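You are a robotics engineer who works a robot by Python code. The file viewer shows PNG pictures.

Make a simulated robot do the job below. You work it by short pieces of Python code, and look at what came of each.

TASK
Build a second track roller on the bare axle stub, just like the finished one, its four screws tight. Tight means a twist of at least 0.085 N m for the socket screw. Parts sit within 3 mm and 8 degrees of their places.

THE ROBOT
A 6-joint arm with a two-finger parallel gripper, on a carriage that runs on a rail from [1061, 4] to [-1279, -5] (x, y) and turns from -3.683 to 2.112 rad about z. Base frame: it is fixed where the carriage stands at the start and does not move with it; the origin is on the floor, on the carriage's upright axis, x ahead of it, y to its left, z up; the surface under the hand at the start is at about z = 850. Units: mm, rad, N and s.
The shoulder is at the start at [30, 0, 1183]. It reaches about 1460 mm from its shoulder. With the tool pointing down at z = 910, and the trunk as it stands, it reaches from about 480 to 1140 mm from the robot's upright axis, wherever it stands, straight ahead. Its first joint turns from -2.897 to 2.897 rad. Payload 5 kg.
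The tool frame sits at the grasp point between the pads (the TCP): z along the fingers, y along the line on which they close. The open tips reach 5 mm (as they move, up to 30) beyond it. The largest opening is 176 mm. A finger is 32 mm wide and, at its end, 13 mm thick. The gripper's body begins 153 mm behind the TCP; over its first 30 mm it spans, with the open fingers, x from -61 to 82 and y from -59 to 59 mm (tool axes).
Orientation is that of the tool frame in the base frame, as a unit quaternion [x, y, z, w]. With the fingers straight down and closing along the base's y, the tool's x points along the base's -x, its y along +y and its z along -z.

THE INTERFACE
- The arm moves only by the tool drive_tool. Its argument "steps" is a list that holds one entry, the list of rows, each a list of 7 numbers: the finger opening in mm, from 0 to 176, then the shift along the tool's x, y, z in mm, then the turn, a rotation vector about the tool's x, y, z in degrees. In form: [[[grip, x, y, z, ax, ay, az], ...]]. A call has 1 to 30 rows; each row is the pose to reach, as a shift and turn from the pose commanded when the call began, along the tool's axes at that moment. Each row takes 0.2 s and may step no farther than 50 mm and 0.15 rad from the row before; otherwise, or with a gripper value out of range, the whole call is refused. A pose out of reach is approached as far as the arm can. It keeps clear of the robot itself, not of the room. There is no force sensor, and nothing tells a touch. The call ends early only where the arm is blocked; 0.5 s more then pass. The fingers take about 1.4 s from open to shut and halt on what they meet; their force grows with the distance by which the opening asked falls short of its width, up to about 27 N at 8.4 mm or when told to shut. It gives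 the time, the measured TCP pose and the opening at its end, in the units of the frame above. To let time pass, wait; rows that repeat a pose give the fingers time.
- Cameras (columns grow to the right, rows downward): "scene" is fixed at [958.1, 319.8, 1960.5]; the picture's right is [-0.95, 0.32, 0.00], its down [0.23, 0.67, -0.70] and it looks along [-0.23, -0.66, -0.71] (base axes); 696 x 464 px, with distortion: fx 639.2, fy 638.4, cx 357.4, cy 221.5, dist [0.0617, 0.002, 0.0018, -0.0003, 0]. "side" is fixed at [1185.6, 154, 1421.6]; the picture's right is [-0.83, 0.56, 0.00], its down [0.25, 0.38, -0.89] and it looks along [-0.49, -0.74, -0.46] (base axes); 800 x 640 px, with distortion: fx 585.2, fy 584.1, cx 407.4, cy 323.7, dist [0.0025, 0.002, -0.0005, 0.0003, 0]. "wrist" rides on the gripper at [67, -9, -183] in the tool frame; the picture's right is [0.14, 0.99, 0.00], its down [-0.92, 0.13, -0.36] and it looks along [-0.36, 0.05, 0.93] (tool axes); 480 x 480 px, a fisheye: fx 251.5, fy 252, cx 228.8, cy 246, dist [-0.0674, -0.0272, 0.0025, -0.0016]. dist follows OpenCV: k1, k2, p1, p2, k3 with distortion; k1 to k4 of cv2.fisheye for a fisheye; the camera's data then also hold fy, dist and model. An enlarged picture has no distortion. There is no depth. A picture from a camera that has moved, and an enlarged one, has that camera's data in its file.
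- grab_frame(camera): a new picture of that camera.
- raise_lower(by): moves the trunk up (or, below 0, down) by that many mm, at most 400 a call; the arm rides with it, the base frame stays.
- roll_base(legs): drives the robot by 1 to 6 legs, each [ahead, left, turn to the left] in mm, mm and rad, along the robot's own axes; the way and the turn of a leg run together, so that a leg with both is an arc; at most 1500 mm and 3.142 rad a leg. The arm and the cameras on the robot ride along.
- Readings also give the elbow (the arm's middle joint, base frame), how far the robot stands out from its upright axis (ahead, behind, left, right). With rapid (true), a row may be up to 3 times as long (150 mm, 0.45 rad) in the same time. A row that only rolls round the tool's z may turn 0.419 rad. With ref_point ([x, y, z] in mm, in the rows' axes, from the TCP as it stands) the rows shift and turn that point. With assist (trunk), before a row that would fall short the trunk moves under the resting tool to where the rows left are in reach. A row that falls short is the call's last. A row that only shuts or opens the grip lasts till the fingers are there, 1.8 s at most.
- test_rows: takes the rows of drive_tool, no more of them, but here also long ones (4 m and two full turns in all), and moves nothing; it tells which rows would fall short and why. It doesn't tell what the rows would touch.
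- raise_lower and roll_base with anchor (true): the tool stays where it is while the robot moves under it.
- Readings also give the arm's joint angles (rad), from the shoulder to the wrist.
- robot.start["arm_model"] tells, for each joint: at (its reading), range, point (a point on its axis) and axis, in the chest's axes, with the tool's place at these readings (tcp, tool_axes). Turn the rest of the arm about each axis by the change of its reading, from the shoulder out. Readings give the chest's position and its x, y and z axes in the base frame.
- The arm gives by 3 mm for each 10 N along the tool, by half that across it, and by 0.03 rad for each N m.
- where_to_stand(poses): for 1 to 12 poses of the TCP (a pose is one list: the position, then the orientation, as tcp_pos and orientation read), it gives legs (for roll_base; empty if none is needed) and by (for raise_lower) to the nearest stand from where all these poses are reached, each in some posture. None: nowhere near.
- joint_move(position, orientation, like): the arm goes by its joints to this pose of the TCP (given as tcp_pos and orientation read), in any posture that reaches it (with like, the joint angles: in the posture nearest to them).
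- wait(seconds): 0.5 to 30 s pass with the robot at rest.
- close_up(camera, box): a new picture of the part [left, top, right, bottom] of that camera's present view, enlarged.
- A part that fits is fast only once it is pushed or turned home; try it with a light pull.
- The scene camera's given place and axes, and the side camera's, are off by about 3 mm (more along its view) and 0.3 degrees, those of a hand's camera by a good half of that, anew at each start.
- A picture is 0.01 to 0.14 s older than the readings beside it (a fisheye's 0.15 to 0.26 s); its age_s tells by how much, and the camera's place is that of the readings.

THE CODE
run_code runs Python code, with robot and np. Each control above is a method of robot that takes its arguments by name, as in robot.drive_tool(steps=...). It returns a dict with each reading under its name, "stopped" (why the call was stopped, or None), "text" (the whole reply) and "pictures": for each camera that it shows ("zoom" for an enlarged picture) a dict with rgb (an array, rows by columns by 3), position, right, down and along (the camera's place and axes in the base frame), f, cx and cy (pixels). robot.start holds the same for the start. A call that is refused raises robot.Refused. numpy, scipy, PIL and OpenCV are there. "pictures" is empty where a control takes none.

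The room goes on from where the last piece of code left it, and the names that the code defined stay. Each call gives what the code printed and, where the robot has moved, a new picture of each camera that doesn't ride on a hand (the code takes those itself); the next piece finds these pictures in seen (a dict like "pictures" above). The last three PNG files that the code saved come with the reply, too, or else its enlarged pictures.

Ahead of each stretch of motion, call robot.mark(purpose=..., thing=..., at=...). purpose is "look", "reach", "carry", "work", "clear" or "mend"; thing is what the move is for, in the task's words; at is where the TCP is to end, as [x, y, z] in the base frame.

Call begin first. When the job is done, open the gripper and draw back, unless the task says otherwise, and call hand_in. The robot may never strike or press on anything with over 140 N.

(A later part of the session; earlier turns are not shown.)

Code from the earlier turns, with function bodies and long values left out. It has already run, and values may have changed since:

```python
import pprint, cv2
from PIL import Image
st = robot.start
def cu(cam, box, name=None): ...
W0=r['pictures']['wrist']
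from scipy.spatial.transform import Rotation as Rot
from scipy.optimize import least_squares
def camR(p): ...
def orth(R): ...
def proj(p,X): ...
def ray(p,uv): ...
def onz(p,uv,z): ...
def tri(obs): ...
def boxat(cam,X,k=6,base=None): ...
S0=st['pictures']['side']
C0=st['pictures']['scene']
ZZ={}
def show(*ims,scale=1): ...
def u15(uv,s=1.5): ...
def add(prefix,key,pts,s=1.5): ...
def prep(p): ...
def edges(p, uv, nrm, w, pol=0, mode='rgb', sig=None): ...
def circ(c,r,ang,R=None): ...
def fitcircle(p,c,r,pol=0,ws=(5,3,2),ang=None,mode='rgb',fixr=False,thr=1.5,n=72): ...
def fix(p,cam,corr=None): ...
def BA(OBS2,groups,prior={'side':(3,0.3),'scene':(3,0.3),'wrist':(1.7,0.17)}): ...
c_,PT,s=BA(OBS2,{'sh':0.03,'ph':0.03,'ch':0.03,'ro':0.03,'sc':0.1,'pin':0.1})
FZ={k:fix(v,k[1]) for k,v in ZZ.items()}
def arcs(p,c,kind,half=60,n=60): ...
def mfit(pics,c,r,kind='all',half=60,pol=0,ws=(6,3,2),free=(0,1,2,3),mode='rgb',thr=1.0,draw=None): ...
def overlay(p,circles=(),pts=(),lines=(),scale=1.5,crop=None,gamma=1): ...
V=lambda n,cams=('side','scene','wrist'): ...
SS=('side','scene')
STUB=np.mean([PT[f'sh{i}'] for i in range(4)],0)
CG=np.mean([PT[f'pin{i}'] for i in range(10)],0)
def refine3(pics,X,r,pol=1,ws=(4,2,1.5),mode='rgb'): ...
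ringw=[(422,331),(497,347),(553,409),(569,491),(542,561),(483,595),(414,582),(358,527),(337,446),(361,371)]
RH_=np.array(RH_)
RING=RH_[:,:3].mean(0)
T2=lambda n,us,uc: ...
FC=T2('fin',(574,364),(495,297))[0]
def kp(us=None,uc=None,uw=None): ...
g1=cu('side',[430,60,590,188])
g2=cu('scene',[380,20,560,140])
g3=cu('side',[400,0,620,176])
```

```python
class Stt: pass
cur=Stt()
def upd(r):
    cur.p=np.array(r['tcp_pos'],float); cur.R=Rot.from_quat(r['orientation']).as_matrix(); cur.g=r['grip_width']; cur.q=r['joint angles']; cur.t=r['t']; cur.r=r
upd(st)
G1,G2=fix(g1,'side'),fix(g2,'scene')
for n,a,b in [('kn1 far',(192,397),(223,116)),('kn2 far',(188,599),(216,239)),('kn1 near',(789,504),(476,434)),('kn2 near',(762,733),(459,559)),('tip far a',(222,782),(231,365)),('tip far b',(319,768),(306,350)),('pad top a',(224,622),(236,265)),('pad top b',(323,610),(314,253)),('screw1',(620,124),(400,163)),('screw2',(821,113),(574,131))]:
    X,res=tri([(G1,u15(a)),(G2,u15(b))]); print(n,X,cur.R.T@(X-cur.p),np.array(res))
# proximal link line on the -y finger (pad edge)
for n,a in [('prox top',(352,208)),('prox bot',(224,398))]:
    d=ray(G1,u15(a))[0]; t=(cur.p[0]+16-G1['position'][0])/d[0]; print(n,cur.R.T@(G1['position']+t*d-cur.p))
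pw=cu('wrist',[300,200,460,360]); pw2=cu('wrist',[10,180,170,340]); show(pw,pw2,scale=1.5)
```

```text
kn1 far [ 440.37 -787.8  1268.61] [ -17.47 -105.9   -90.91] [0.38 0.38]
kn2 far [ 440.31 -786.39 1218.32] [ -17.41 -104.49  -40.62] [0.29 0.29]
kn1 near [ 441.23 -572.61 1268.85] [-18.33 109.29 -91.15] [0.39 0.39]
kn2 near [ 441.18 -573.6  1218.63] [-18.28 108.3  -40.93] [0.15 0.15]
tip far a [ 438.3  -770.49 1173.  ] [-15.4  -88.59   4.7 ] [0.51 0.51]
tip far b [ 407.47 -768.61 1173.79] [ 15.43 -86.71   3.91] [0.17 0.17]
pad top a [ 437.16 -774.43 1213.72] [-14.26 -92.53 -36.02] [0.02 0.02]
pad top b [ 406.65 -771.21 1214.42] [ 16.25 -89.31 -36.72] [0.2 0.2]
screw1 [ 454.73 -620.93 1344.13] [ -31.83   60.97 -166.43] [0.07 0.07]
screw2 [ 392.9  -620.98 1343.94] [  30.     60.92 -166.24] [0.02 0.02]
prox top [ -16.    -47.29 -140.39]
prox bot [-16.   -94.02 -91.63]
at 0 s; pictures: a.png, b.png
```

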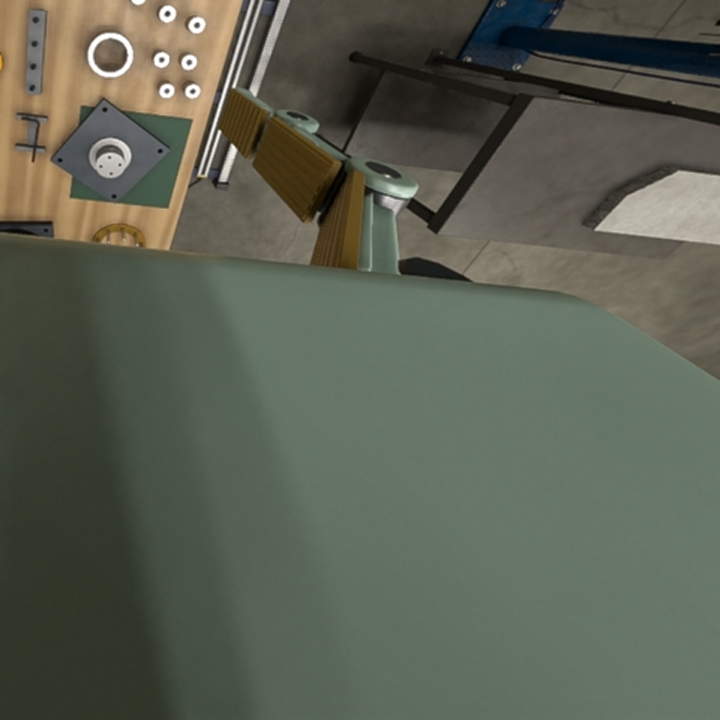

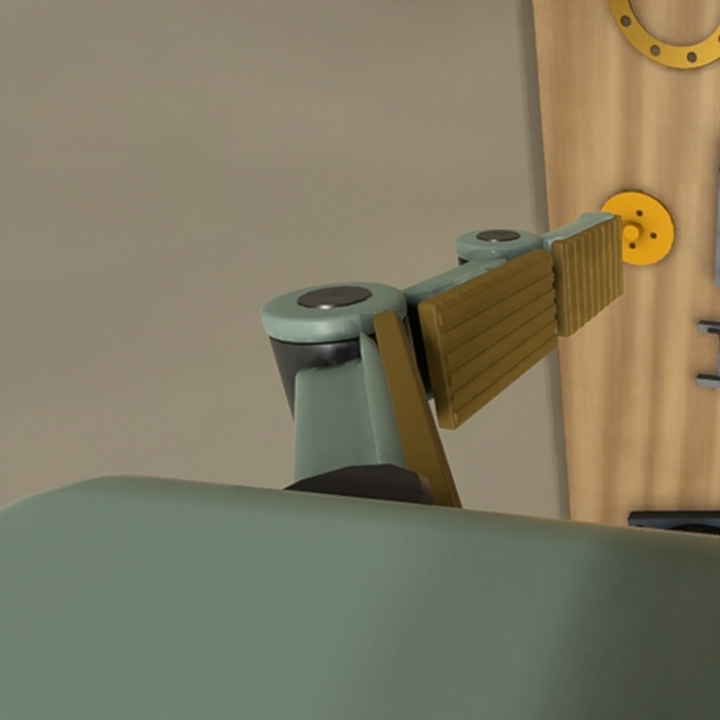

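```python
def Rz(psi):
    a=np.radians(psi); return np.array([[np.cos(a),np.sin(a),0],[np.sin(a),-np.cos(a),0],[0,0,-1.]])
def yaw(R): return np.degrees(np.arctan2(R[1,0],R[0,0]))
cmd=Stt(); cmd.p=np.array(st['tcp_pos'],float); cmd.R=Rz(180); cmd.g=176.
LOG=[]
def torows(P,Rs,G):
    return [[float(g),*map(float,cmd.R.T@(p-cmd.p)),*map(float,np.degrees(Rot.from_matrix(cmd.R.T@R).as_rotvec()))] for p,R,g in zip(P,Rs,G)]
def send(P,Rs,G,verbose=True,**kw):
    for i in range(0,len(P),30):
        p,R,g=P[i:i+30],Rs[i:i+30],G[i:i+30]
        r=robot.drive_tool(steps=[torows(p,R,g)],**kw); upd(r)
        cmd.p=np.array(p[-1],float); cmd.R=R[-1]; cmd.g=g[-1]
        LOG.append((cmd.p.copy(),cmd.R.copy(),cmd.g,cur.p.copy(),cur.R.copy(),cur.g,list(cur.q)))
        if r['stopped']:
            print('STOPPED',r['text']); raise RuntimeError('stopped')
    if verbose: rep()
    return r
def rep():
    print('t %.1f'%cur.t,'tcp',cur.p,'err',cur.p-cmd.p,'rot err',np.degrees(Rot.from_matrix(cur.R@cmd.R.T).as_rotvec()),'g',cur.g,'q',cur.q)
def sstep(x): x=np.clip(x,0,1); return x*x*(3-2*x)
def plan(pts,R1=None,g1=None,v=220,acc=450,blend=40,rspan=(0.05,0.9),gspan=(0,0.6),slow_end=None,slow_start=None,wmax=0.70,p0=None,R0=None,g0=None,Rfun=None):
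    p0=cmd.p if p0 is None else p0; R0=cmd.R if R0 is None else R0; g0=cmd.g if g0 is None else g0
    R1=R0 if R1 is None else R1; g1=g0 if g1 is None else g1
    W=[np.array(p0,float)]+[np.array(p,float) for p in pts]
    D=[W[0]]
    for i in range(1,len(W)-1):
        a,b,c=W[i-1],W[i],W[i+1]; la,lc=np.linalg.norm(b-a),np.linalg.norm(c-b)
        bl=blend[i-1] if hasattr(blend,'__len__') else blend
        da=min(bl,la*(0.5 if i>1 else 0.999)); dc=min(bl,lc*(0.5 if i<len(W)-2 else 0.999))
        s,e=b+(a-b)/la*da,b+(c-b)/lc*dc
        for t in np.linspace(0,1,25): D.append((1-t)**2*s+2*t*(1-t)*b+t*t*e)
    D.append(W[-1]); D=np.array(D)
    L=np.r_[0,np.cumsum(np.linalg.norm(np.diff(D,axis=0),axis=1)+1e-6)]
    s=np.linspace(0,L[-1],800); P=np.stack([np.interp(s,L,D[:,k]) for k in range(3)],1); u=s/L[-1]; ds=s[1]
    rv=Rot.from_matrix(R1@R0.T).as_rotvec()
    x=np.clip((u-rspan[0])/(rspan[1]-rspan[0]),0,1); fr=0.5*x+0.5*sstep(x)
    if Rfun is None: Rfun=lambda f:Rot.from_rotvec(rv*f).as_matrix()@R0; ang=np.linalg.norm(rv)*fr
    else:
        RR=Rot.from_matrix(np.array([Rfun(f) for f in fr])); ang=np.r_[0,np.cumsum((RR[1:]*RR[:-1].inv()).magnitude())]
    vl=np.minimum(v,wmax/(np.abs(np.gradient(ang,ds))+1e-9))
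    T=np.gradient(P,ds,axis=0); kap=np.linalg.norm(np.gradient(T,ds,axis=0),axis=1)
    vl=np.minimum(vl,np.maximum(np.sqrt(1.5*acc/(kap+1e-9)),30))
    if slow_end: vl[s>L[-1]-slow_end[0]]=np.minimum(vl[s>L[-1]-slow_end[0]],slow_end[1])
    if slow_start: vl[s<slow_start[0]]=np.minimum(vl[s<slow_start[0]],slow_start[1])
    vl[0]=vl[-1]=0
    for i in range(1,len(s)): vl[i]=min(vl[i],np.sqrt(vl[i-1]**2+2*acc*ds))
    for i in range(len(s)-2,-1,-1): vl[i]=min(vl[i],np.sqrt(vl[i+1]**2+2*acc*ds))
    t=np.r_[0,np.cumsum(2*ds/(vl[1:]+vl[:-1]))]; n=max(1,int(np.ceil(t[-1]/0.2)))
    si=np.interp(np.arange(1,n+1)/n*t[-1],t,s)
    Po=[np.array([np.interp(a,s,P[:,k]) for k in range(3)]) for a in si]
    Ro=[Rfun(np.interp(a,s,fr)) for a in si]
    Go=[g1 if a/L[-1]>=gspan[0] else g0 for a in si]
    Po[-1]=W[-1]
    return Po,Ro,Go
def go(pts,R1=None,g1=None,verbose=True,**kw): return send(*plan(pts,R1,g1,**kw),verbose=verbose)
def grip(g,verbose=True): return send([cmd.p.copy()],[cmd.R.copy()],[g],verbose=verbose)
def ext(w):
    s=(62.3-(176-w)/2)/90; return 5+90*(np.sqrt(1-s*s)-np.cos(np.radians(43.8)))
RACE=np.array([460.47,-656.5,880.0]); TYRE=np.array([1098.5,-581.8,881.4]); CAP=np.array([505.7,-882.3,858.26])
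print(onz(fix(W0,'wrist'),[331,112],875.3))
q=lambda R:list(map(float,Rot.from_matrix(R).as_quat()))
# as seen from a carriage 200 mm farther along the rail
print(robot.where_to_stand(poses=[[1098-200,-582,875]+q(Rz(65)),[206-200,-480,895]+q(Rz(65)),[287-200,-847,875]+q(Rz(65)),[1098-200,-582,960]+q(Rz(65))])['text'])
P_,R_,G_=plan([[RACE[0],RACE[1],1000],[RACE[0],RACE[1],935]],Rz(65),92); print(len(P_)); print(robot.test_rows(steps=[torows(P_,R_,G_)])['text'])
```

```text
[[ 218.41 -497.44  875.3 ]]
legs: [[221.3, 0.8, 0.0]]
by: 0.0
18
every row is in reach
at 0 s; pictures: scene, side
```

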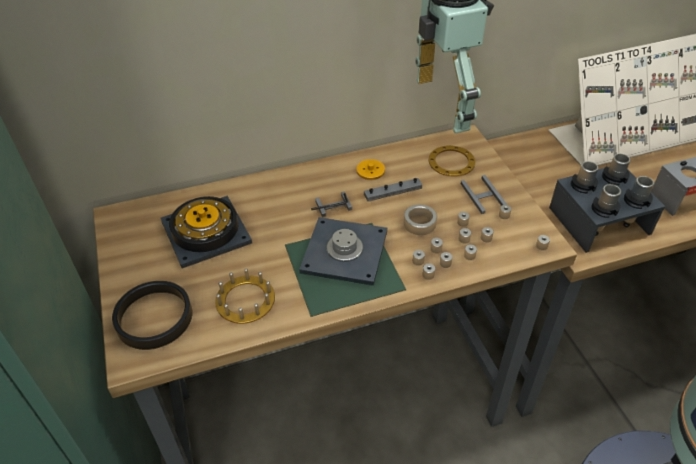

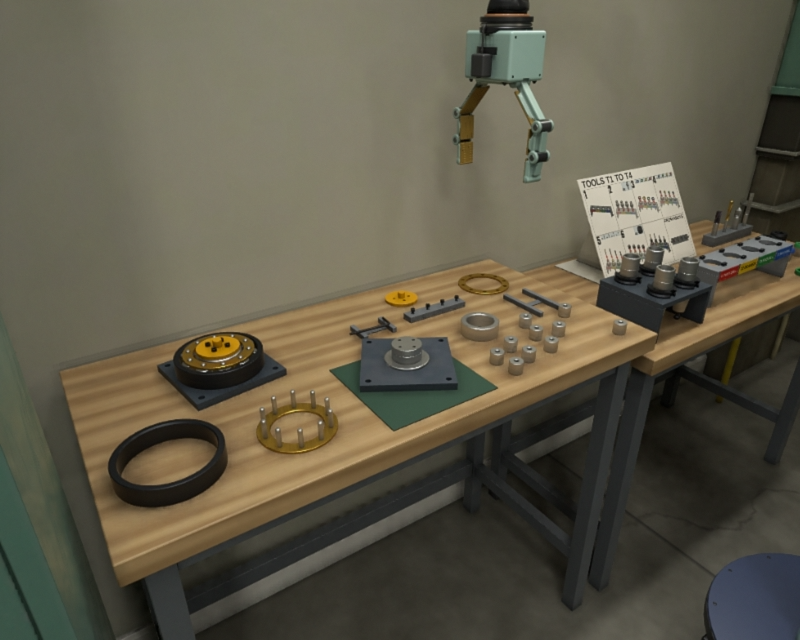

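```python
def test(P,Rs,g=50): return robot.test_rows(steps=[torows([np.array(p,float) for p in P],Rs,[g]*len(P))])['text']
for cx in (200,300,420):
    for n,X in [('tyre',[1098,-582,872]),('tyreup',[1098,-582,980]),('rol',[218,-497,895]),('rol2',[392,-523,895]),('rol3',[505,-500,895]),('rolup',[218,-497,990])]:
        print(cx,n,test([np.array(X)-[cx,0,0]],[Rz(65)])[:150].replace('\n',' | '))
```

```text
200 tyre every row is in reach
200 tyreup every row is in reach
200 rol every row is in reach
200 rol2 every row is in reach
200 rol3 every row is in reach
200 rolup every row is in reach
300 tyre every row is in reach
300 tyreup every row is in reach
300 rol every row is in reach
300 rol2 every row is in reach
300 rol3 every row is in reach
300 rolup every row is in reach
420 tyre every row is in reach
420 tyreup every row is in reach
420 rol every row is in reach
420 rol2 every row is in reach
420 rol3 every row is in reach
420 rolup every row is in reach
at 0 s; pictures: scene, side
```

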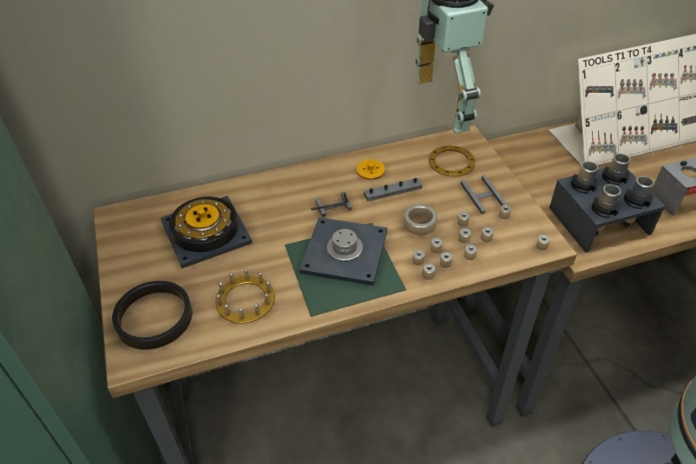

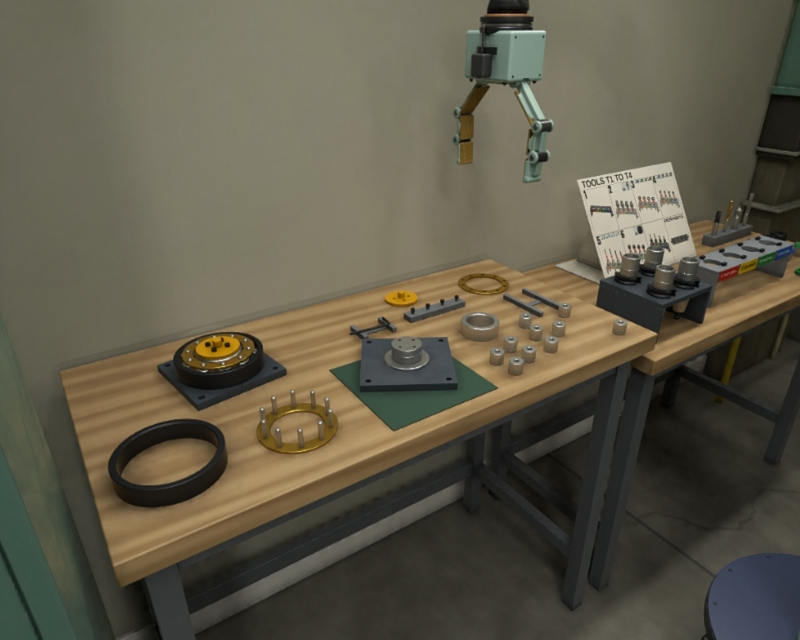

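```python
ROL={i:PT[f'ro{i}'] for i in (0,1,2,3,4,5,6,8)}
X7=onz(FZ['rolB','side'],u15((132,682)),875.29)[0]
ROL[7]=mfit([FZ['rolA',c] for c in SS],X7,5.3,ws=(4,2,1.5))[0][:3]
ROL[9]=mfit([FZ['rolC',c] for c in SS],onz(fix(S0,'side'),[620,321.5],875.29)[0],13,'far',80,mode='chroma',ws=(15,8,3,2),free=(0,1))[0][:3]
ROL[9]=mfit([FZ['rolC',c] for c in SS],ROL[9],5.3,ws=(3,2,1.5))[0][:3]
print(ROL[7],ROL[9])
robot.mark(purpose='reach',thing='inner race',at=[460.5,-656.5,890])
r=go([[RACE[0],RACE[1],1000],[RACE[0],RACE[1],935]],Rz(65),94,blend=60)
print(r['text']); print(r['pictures'].keys())
```

```text
[ 510.91 -546.59  875.25] [ 219.56 -496.17  875.45]
t 4.1 tcp [ 461.1 -657.1  935.2] err [ 0.63 -0.6   0.2 ] rot err [0.29 0.18 0.09] g 93.8 q [0.991, 0.756, 0.0, 1.766, 0.003, 0.625, 1.012]
t: 4.1
tcp_pos: [461.1, -657.1, 935.2]
orientation: [0.843, 0.538, 0.0, -0.003]
grip_width: 93.8
joint angles: [0.991, 0.756, 0.0, 1.766, 0.003, 0.625, 1.012]
elbow: [292.6, -400.1, 1627.6]
joints allow a turn about the tool's z of: [1.92, -4.014]
trunk travel left (down, up): [-150.0, 200.0]
robot x, y, heading: [2.0, 1.2, 0.0]
stands out: [1292.0, 1509.0, 316.0, 732.0]
chest position: [-0.3, -1.5, 1183.2]
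chest axes: [[1.0, 0.0, 0.0001], [0.0, 1.0, -0.0001], [-0.0001, 0.0001, 1.0]]
dict_keys([])
at 4 s; pictures: scene, side
```

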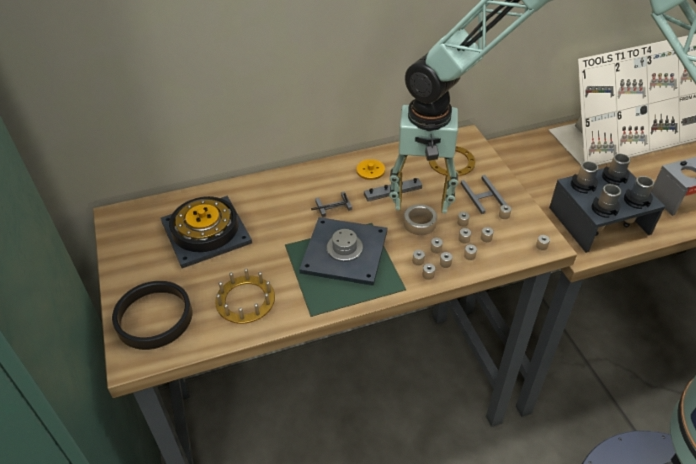

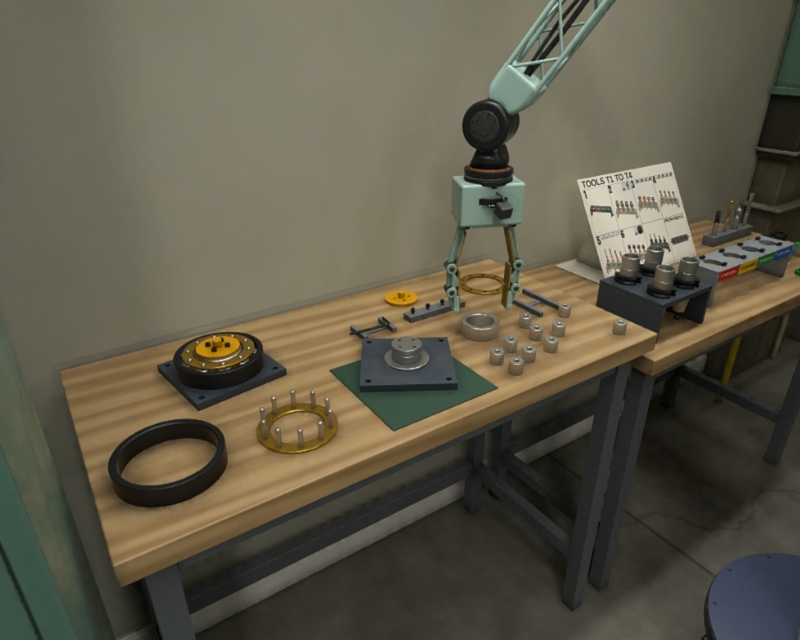

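```python
def zoom(cam,X,k=6,raw=False):
    if cam=='wrist':
        global WB
        if 'WB' not in globals() or WB['t']!=cur.t:
            WB=robot.grab_frame(camera='wrist')['pictures']['wrist']; WB['t']=cur.t
        base=fix(WB,'wrist')
    else: base=fix(S0 if cam=='side' else C0,cam)
    p=cu(cam,boxat(cam,X,k,base))
    return p if raw else fix(p,cam)
a=zoom('side',cur.p+[0,0,10],5,True); b=zoom('scene',cur.p+[0,0,10],5,True); w=zoom('wrist',RACE,2,True)
H1=dict(side=a,scene=b,wrist=w,p=cur.p.copy(),R=cur.R.copy(),WB=WB)
print({k:v for k,v in WB.items() if k!='rgb'})
show(overlay(fix(a,'side'),pts=[cur.p]),overlay(fix(b,'scene'),pts=[cur.p]),overlay(fix(WB,'wrist'),circles=[[*RACE,38]],pts=[PT[n] for n in PT]+[ROL[7],ROL[9]],scale=2))
```

```text
{'position': array([ 479.8, -594.9, 1119.6]), 'right': array([ 0.96, -0.29, -0.  ]), 'down': array([-0.27, -0.89,  0.36]), 'along': array([-0.11, -0.34, -0.93]), 'f': 251.5, 'cx': 228.8, 'cy': 246.0, 'fy': 252.0, 'dist': array([-0.07, -0.03,  0.  , -0.  ]), 'model': 'fisheye', 'age_s': 0.235, 't': 4.1}
at 4 s; pictures: a.png, b.png, c.png
```

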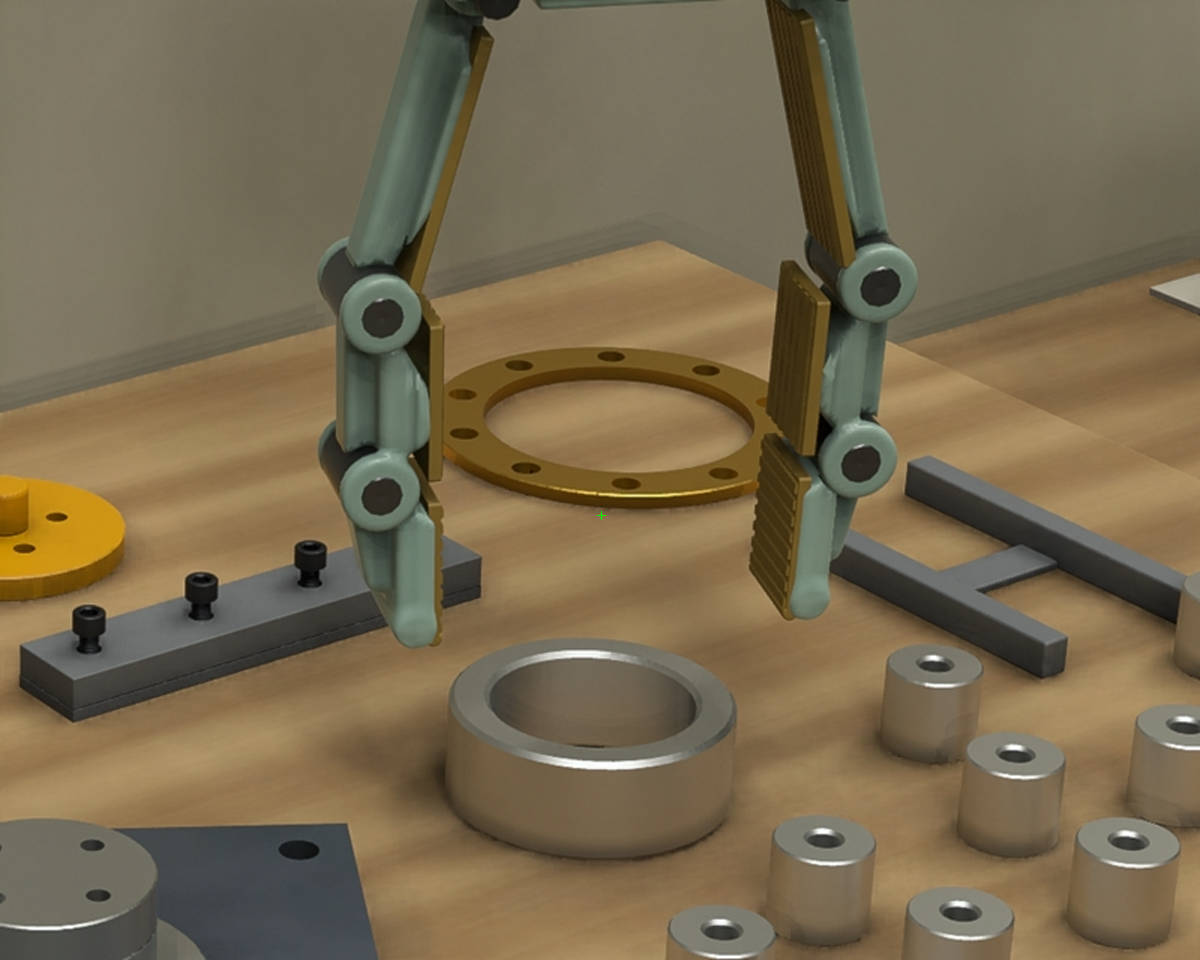

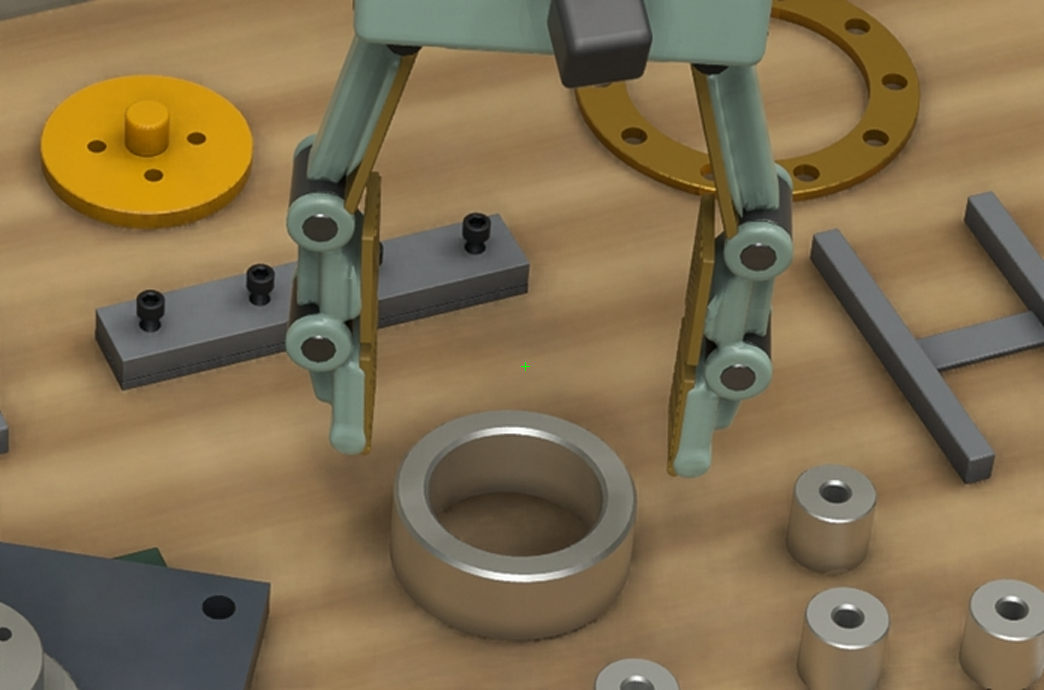

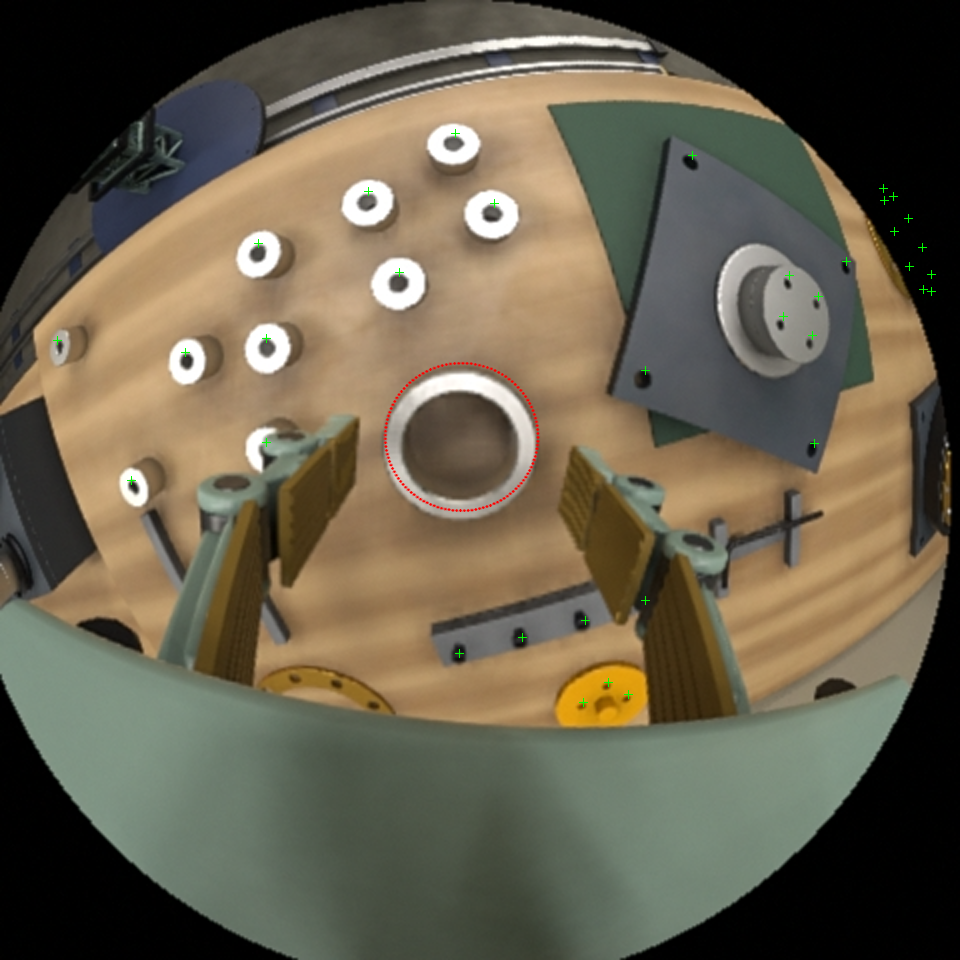

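```python
# landmarks: (centre, radius, polarity)
LM={}
for i in range(4): LM[f'sh{i}']=(PT[f'sh{i}'],2.96,1); LM[f'ph{i}']=(PT[f'ph{i}'],5.33,1)
for i in range(3): LM[f'ch{i}']=(PT[f'ch{i}'],3.35,1)
for i in ROL: LM[f'ro{i}']=(np.r_[ROL[i][:2],875.29],13.0,-1)
def setpose(p,pos,R):
    q=dict(p); q['position']=np.array(pos); q['right'],q['down'],q['along']=R; return q
def pnp(items,pos,R):
    # items: (pic, X, uv)
    def f(x):
        R2=Rot.from_rotvec(x[3:]).as_matrix()@R
        return np.concatenate([(proj(setpose(p,pos+x[:3],R2),X)[0]-uv) for p,X,uv in items])
    s=least_squares(f,np.zeros(6),loss='soft_l1',f_scale=0.3,x_scale=[1,1,1,.005,.005,.005])
    return pos+s.x[:3],Rot.from_rotvec(s.x[3:]).as_matrix()@R,s.fun.reshape(-1,2)
wb=fix(WB,'wrist')
man={'ro8':(454,144),'ro6':(367,202),'ro7':(492,213),'ro5':(398,283),'ro4':(258,254),'ro3':(267,348),'ro2':(186,361),'ph2':(690,162),'ph1':(643,378),'ph0':(811,449),'sh1':(780,324),'sh0':(809,343),'ch1':(606,686),'ch2':(582,706)}
pos1,R1c,res=pnp([(wb,LM[n][0],u15(uv,2)) for n,uv in man.items()],wb['position'],camR(wb)); print(pos1,np.abs(res).max())
items=[];nm=[]
for n in ['ro8','ro6','ro7','ro5','ro4','ro3','ro2','ph2','ph1','sh1','sh2','sh0','ch1','ch2','ch0']:
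    X,r_,pol=LM[n]; p=cu('wrist',boxat('wrist',X,6,setpose(WB,pos1,R1c))); p=setpose(p,pos1,R1c)
    f=fitcircle(p,X,r_,pol,ws=(8,4,2))
    if f and f['rms']<0.25: items.append((p,X,f['uv'])); nm.append(n)
    print(n,f and (f['c']-X,round(f['r'],2),round(f['rms'],2)))
pos1,R1c,res=pnp(items,pos1,R1c); print(pos1,dict(zip(nm,res)))
H1['cam']=(pos1,R1c)
```

```text
[ 480.97 -591.97 1122.34] 0.6354768276378024
ro8 (array([ 0.2, -0.6,  0. ]), np.float64(12.9), 0.05)
ro6 (array([ 0.19, -0.63,  0.  ]), np.float64(12.91), 0.04)
ro7 (array([ 0.26, -0.59,  0.  ]), np.float64(12.91), 0.06)
ro5 (array([ 0.15, -0.7 ,  0.  ]), np.float64(12.93), 0.05)
ro4 (array([ 0.08, -0.5 ,  0.  ]), np.float64(12.89), 0.06)
ro3 (array([ 0.02, -0.56,  0.  ]), np.float64(12.91), 0.05)
ro2 (array([ 0.07, -0.54,  0.  ]), np.float64(12.93), 0.06)
ph2 (array([ 0.4 , -0.51,  0.  ]), np.float64(5.23), 0.04)
ph1 (array([ 0.33, -0.81,  0.  ]), np.float64(5.41), 0.08)
sh1 (array([ 0.56, -0.75,  0.  ]), np.float64(2.96), 0.04)
sh2 (array([ 0.49, -0.61,  0.  ]), np.float64(2.81), 0.03)
sh0 (array([ 0.58, -0.81,  0.  ]), np.float64(2.95), 0.04)
ch1 (array([ 0.14, -1.32,  0.  ]), np.float64(3.4), 0.04)
ch2 (array([ 0.09, -1.42,  0.  ]), np.float64(3.4), 0.05)
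ch0 (array([ 0.19, -1.49,  0.  ]), np.float64(3.4), 0.03)
[ 480.92 -591.57 1121.97] {'ro8': array([ 0.1 , -0.21]), 'ro6': array([-0.15, -0.25]), 'ro7': array([-0.06,  0.11]), 'ro5': array([-0.14, -0.45]), 'ro4': array([0.17, 0.14]), 'ro3': array([0.26, 0.1 ]), 'ro2': array([-0.07,  0.13]), 'ph2': array([0.08, 0.17]), 'ph1': array([-0.06, -0.01]), 'sh1': array([-0.09,  0.09]), 'sh2': array([0.07, 0.15]), 'sh0': array([-0.  ,  0.03]), 'ch1': array([0.08, 0.13]), 'ch2': array([ 0.01, -0.03]), 'ch0': array([-0.01, -0.05])}
at 4 s; pictures: 092_zoom.png, 093_zoom.png, 094_zoom.png
```

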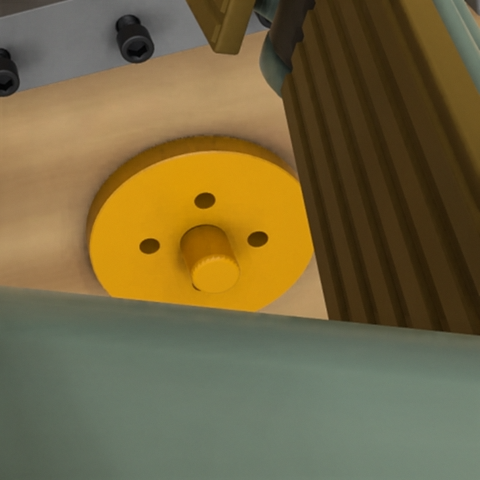

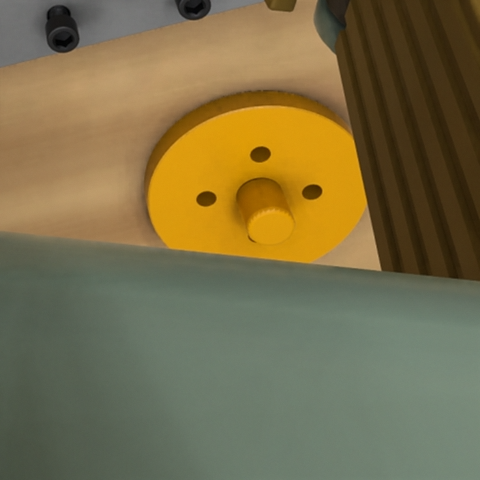

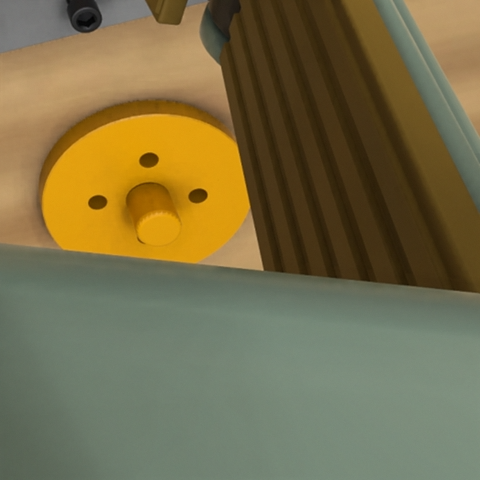

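```python
def fit3d(pics,c,r,Rn,pol=1,ws=(5,3,1.5),free=(0,1,2,3),ang=None,thr=1.0,mode='rgb'):
    x=np.array([*c,r],float); free=list(free)
    ang0=np.linspace(0,2*np.pi,72,endpoint=False) if ang is None else ang
    for w in ws:
        D=[]
        for p in pics:
            ang=ang0
            uv=proj(p,circ(x[:3],x[3],ang,Rn)); t=proj(p,circ(x[:3],x[3],ang+1e-3,Rn))-uv; o=proj(p,circ(x[:3],x[3]+0.01,ang,Rn))-uv
            nr=np.stack([t[:,1],-t[:,0]],1); nr/=np.linalg.norm(nr,axis=1)[:,None]; nr*=np.sign((nr*o).sum(1))[:,None]
            off,stg=edges(p,uv,nr,w,pol,mode); ok=stg>thr
            D.append((p,ang[ok],(uv+nr*off[:,None])[ok],nr[ok]))
        def f(y):
            z=x.copy(); z[free]=y
            return np.concatenate([((proj(p,circ(z[:3],z[3],a,Rn))-tg)*nr).sum(1) for p,a,tg,nr in D if len(a)])
        s=least_squares(f,x[free],loss='cauchy',f_scale=0.4); x[free]=s.x
    return x,round(float(np.median(np.abs(s.fun))),2),len(s.fun)
A,B=fix(H1['side'],'side'),fix(H1['scene'],'scene')
Rn=cur.R[:,[1,2,0]]
KN=[]
for ua,ub in [((382,317),(320,228)),((381,496),(318,348)),((879,286),(758,257)),((860,463),(737,376))]:
    X=tri([(A,u15(ua)),(B,u15(ub))])[0]
    pw=setpose(cu('wrist',boxat('wrist',X,6,setpose(WB,pos1,R1c))),pos1,R1c)
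    x,e,n=fit3d([A,B],X,5,Rn); x2,e2,n2=fit3d([A,B,pw],x[:3],x[3],Rn)
    print(x,e,x2,e2,'tool',cur.R.T@(x2[:3]-cur.p)); KN.append(x2[:3])
KN=np.array(KN)
ymid=(KN[:2].mean(0)-KN[2:].mean(0)); ymid/=np.linalg.norm(ymid)
zd=(KN[[1,3]].mean(0)-KN[[0,2]].mean(0)); zd/=np.linalg.norm(zd)
print('y axis',ymid*100,cur.R[:,1]*100,'z axis',zd*100,cur.R[:,2]*100)
print('cam reading',WB['position'],'pnp',pos1,'rot diff deg',np.degrees(Rot.from_matrix(R1c.T@orth(camR(WB))).as_rotvec()))
w0=fix(W0,'wrist'); print('cam0 reading',W0['position'],'ba',w0['position'],np.degrees(Rot.from_matrix(camR(w0).T@orth(camR(W0))).as_rotvec()))
for n,ua,ub in [('tipL',(417,646),(349,453)),('tipR',(810,617),(692,475)),('padL',(437,643),(369,452)),('padR',(789,618),(672,474))]:
    X,res=tri([(A,u15(ua)),(B,u15(ub))]); print(n,X,cur.R.T@(X-cur.p),res[0])
pw=setpose(cu('wrist',[160,180,240,260]),pos1,R1c); pw2=setpose(cu('wrist',[250,200,330,280]),pos1,R1c)
show(pw,pw2,A['rgb'][280:450,200:620],scale=2)
```

```text
[ 528.71 -669.23 1002.78    5.38] 0.09 [ 528.94 -668.95 1002.99    5.37] 0.24 tool [ 18.04  66.18 -68.07]
[ 527.44 -668.41  952.9     5.38] 0.1 [ 527.72 -668.07  953.18    5.38] 0.2 tool [ 18.16  64.95 -18.25]
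[ 408.88 -613.1  1003.48    5.39] 0.13 [ 408.99 -612.92 1003.59    5.36] 0.2 tool [ 18.34 -66.22 -67.99]
[ 409.88 -613.3   953.61    5.39] 0.1 [ 410.08 -613.02  953.79    5.36] 0.18 tool [ 18.55 -64.93 -18.2 ]
y axis [ 90.59 -42.35  -0.46] [ 90.7  -42.12  -0.51] z axis [  -0.12    0.78 -100.  ] [  -0.32    0.51 -100.  ]
cam reading [ 479.8 -594.9 1119.6] pnp [ 480.92 -591.57 1121.97] rot diff deg [ 0.61  0.03 -0.24]
cam0 reading [ 354.7 -690.9 1362.9] ba [ 355.78 -691.67 1363.43] [-0.07  0.24 -0.13]
tipL [ 516.61 -664.33  908.03] [16.74 53.53 26.95] 0.09202298033419311
tipR [ 417.78 -619.15  908.29] [ 16.09 -55.13  27.24] 0.0710418408865003
padL [ 510.23 -663.5   907.4 ] [14.8  47.4  27.61] 0.3000575161862072
padR [ 423.89 -620.94  908.96] [ 17.04 -48.84  26.54] 0.14801856644124609
at 4 s; pictures: a.png, b.png, c.png
```

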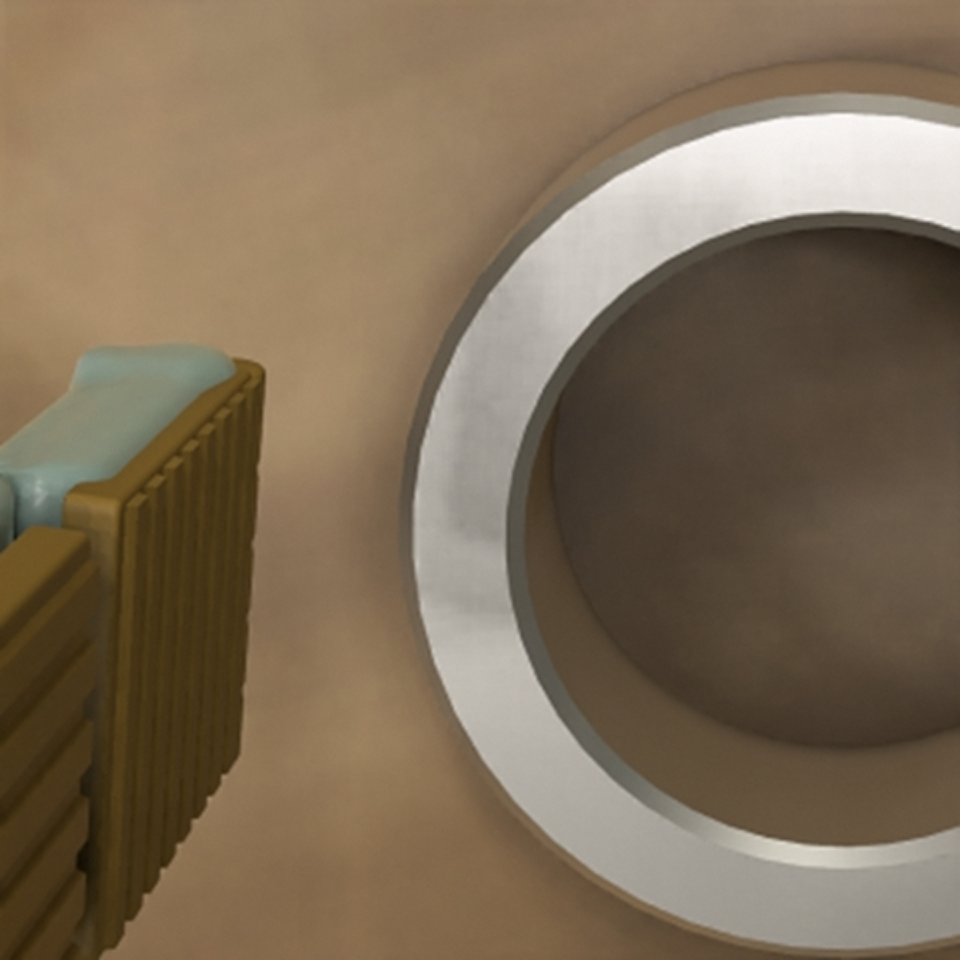

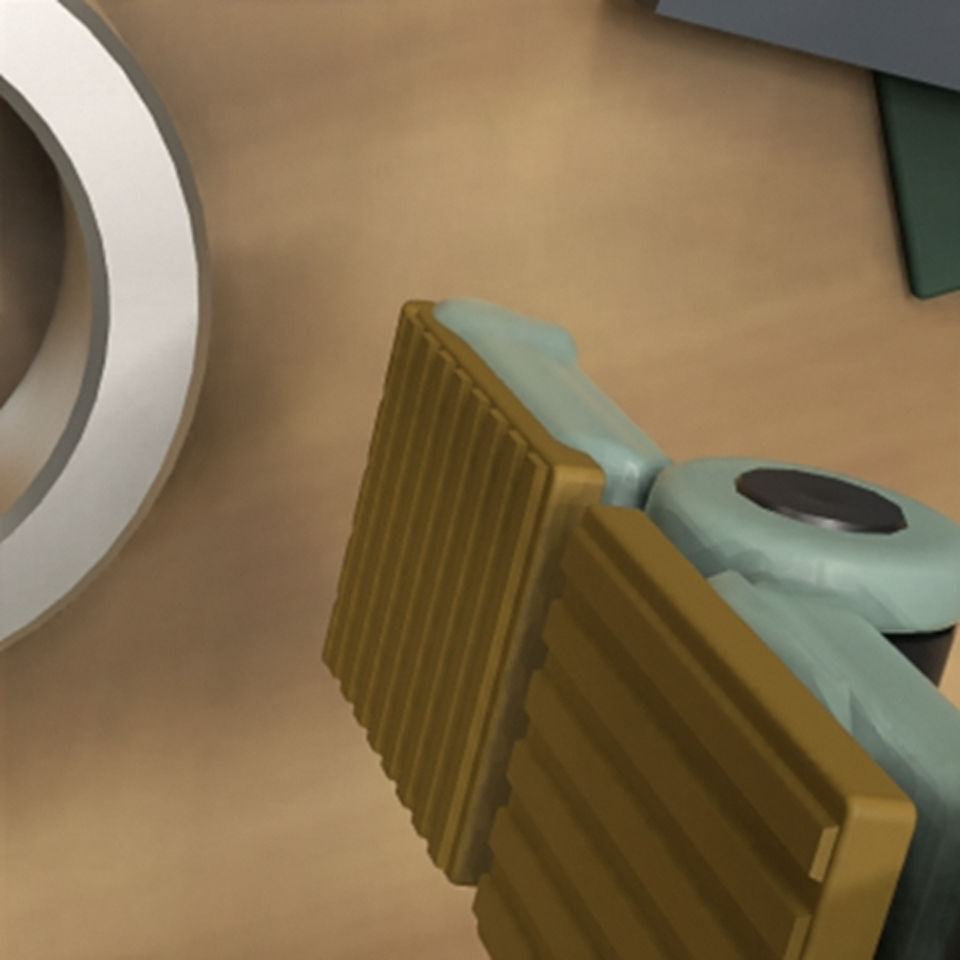

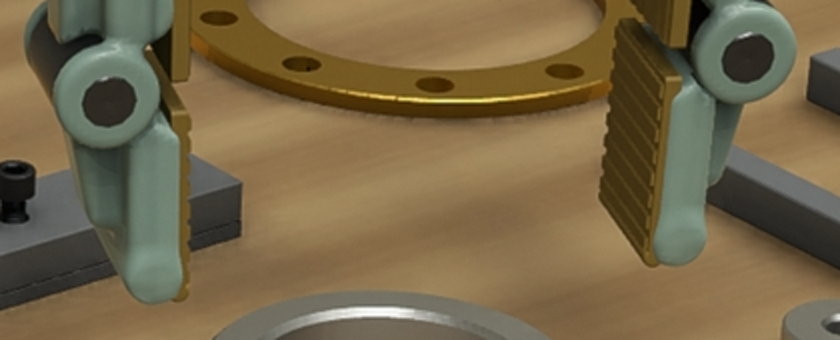

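```python
# hand-eye: camera in the tool frame (tool frame located by the knuckles)
Rt1=cur.R.copy(); pt1=cur.p+cur.R[:,0]*0.2
HE_p=Rt1.T@(pos1-pt1); HE_R=R1c@Rt1      # rows: camera axes in tool axes
HE_dR=R1c@orth(camR(WB)).T               # true axes = HE_dR @ read axes
print(HE_p,HE_R)
OFF=np.zeros(3)   # measuring frame minus robot reading
go([[RACE[0]-0.5,RACE[1]+0.3,889]],v=90,slow_end=(10,40))
grip(66)
g_race=(cur.p.copy(),cur.g)
robot.mark(purpose='carry',thing='inner race',at=[661.8,-626.6,911])
go([[cmd.p[0],cmd.p[1],965]],v=150,slow_start=(6,40))
show(zoom('side',cur.p+[0,0,-20],5))
```

```text
[  68.18  -10.57 -186.5 ] [[ 0.13  0.99  0.  ]
 [-0.93  0.12 -0.36]
 [-0.35  0.05  0.93]]
t 5.5 tcp [ 460.7 -656.8  888.7] err [ 0.73 -0.6  -0.3 ] rot err [0.35 0.09 0.09] g 93.8 q [0.991, 0.81, 0.0, 1.778, 0.003, 0.56, 1.011]
t 6.3 tcp [ 460.9 -656.5  889.2] err [ 0.93 -0.3   0.2 ] rot err [0.1  0.06 0.09] g 78.8 q [0.99, 0.808, 0.0, 1.782, -0.002, 0.553, 1.018]
t 7.8 tcp [ 459.3 -656.9  964.3] err [-0.67 -0.7  -0.7 ] rot err [0.19 0.12 0.09] g 78.8 q [0.991, 0.719, 0.0, 1.763, -0.003, 0.661, 1.016]
at 8 s; pictures: scene, side, a.png
```

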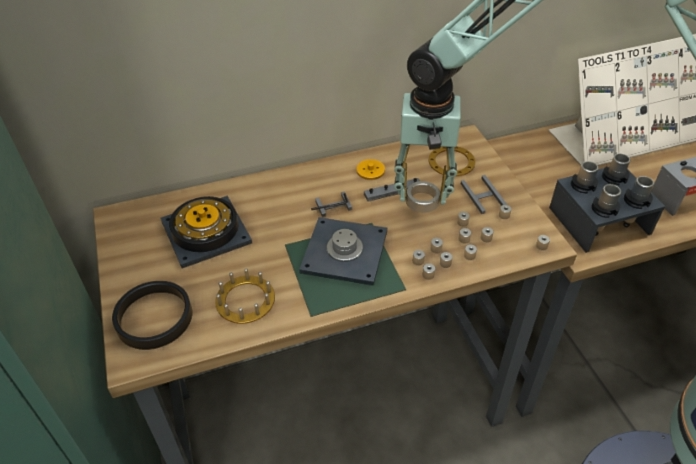

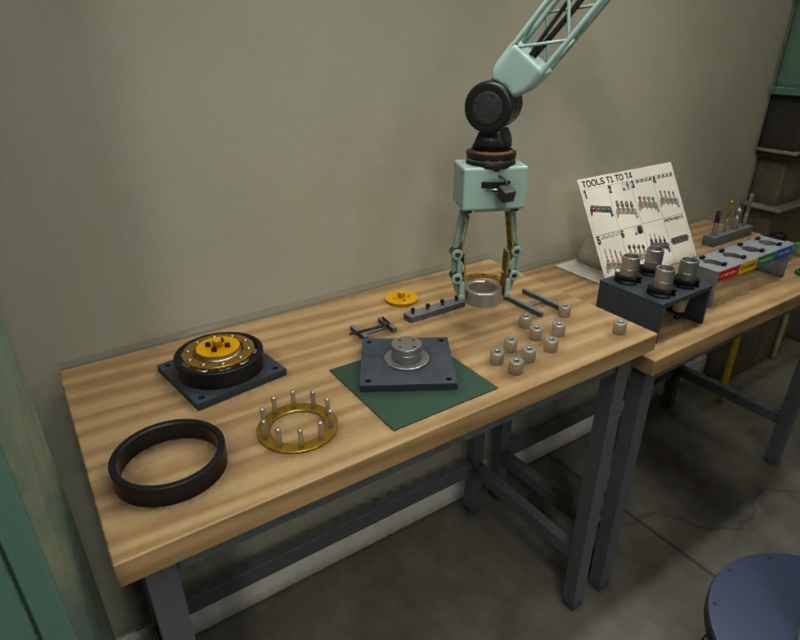

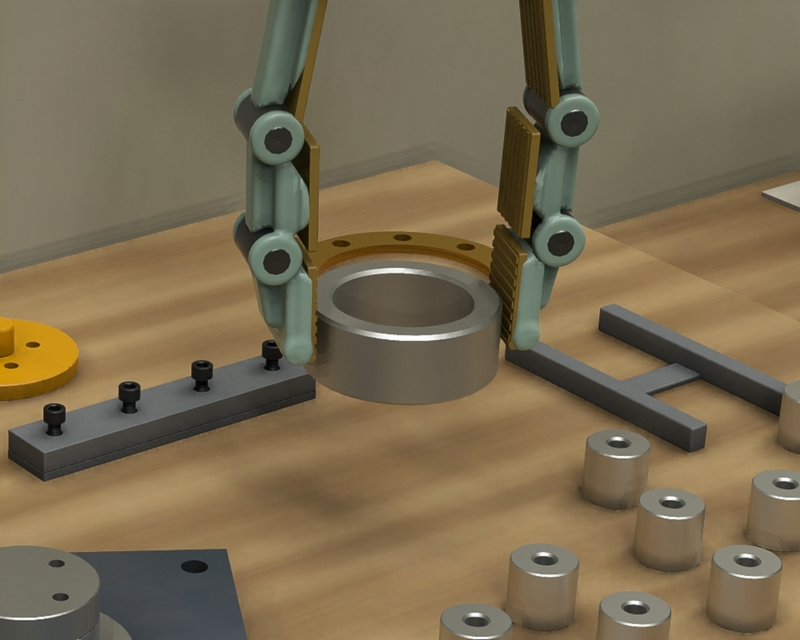

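```python
pb=cur.p.copy()
r=robot.roll_base(legs=[[200,0,0]]); upd(r); print(r['text'])
cmd.p=cmd.p+(cur.p-pb); rep()
Image.fromarray(np.zeros((8,8,3),np.uint8)).save('a.png')
```

```text
t: 9.6
tcp_pos: [653.4, -656.3, 965.5]
orientation: [0.843, 0.538, 0.001, 0.0]
grip_width: 78.8
joint angles: [0.991, 0.719, 0.0, 1.763, 0.0, 0.66, 1.014]
elbow: [477.9, -386.9, 1642.8]
trunk travel left (down, up): [-150.0, 200.0]
robot x, y, heading: [196.3, 3.7, 0.001]
stands out: [1097.0, 1704.0, 316.0, 730.0]
chest position: [195.1, 1.4, 1183.1]
chest axes: [[1.0, 0.0, -0.0001], [0.0, 1.0, 0.0001], [0.0001, -0.0001, 1.0]]
t 9.6 tcp [ 653.4 -656.3  965.5] err [-0.67 -0.7  -0.7 ] rot err [ 0.06 -0.1   0.09] g 78.8 q [0.991, 0.719, 0.0, 1.763, 0.0, 0.66, 1.014]
at 10 s; pictures: scene, side, a.png
```

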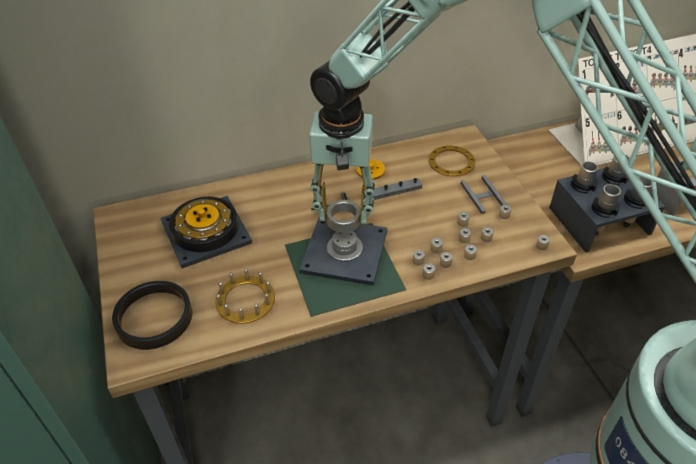

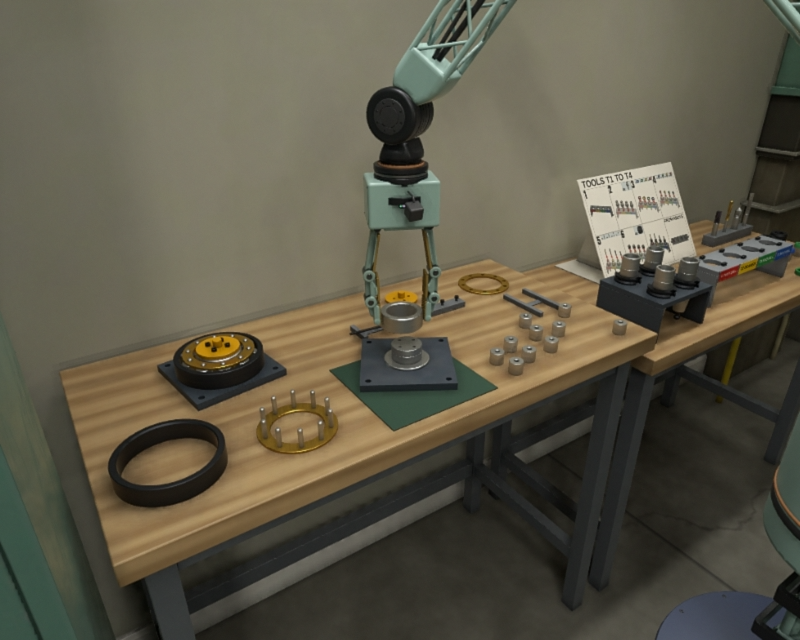

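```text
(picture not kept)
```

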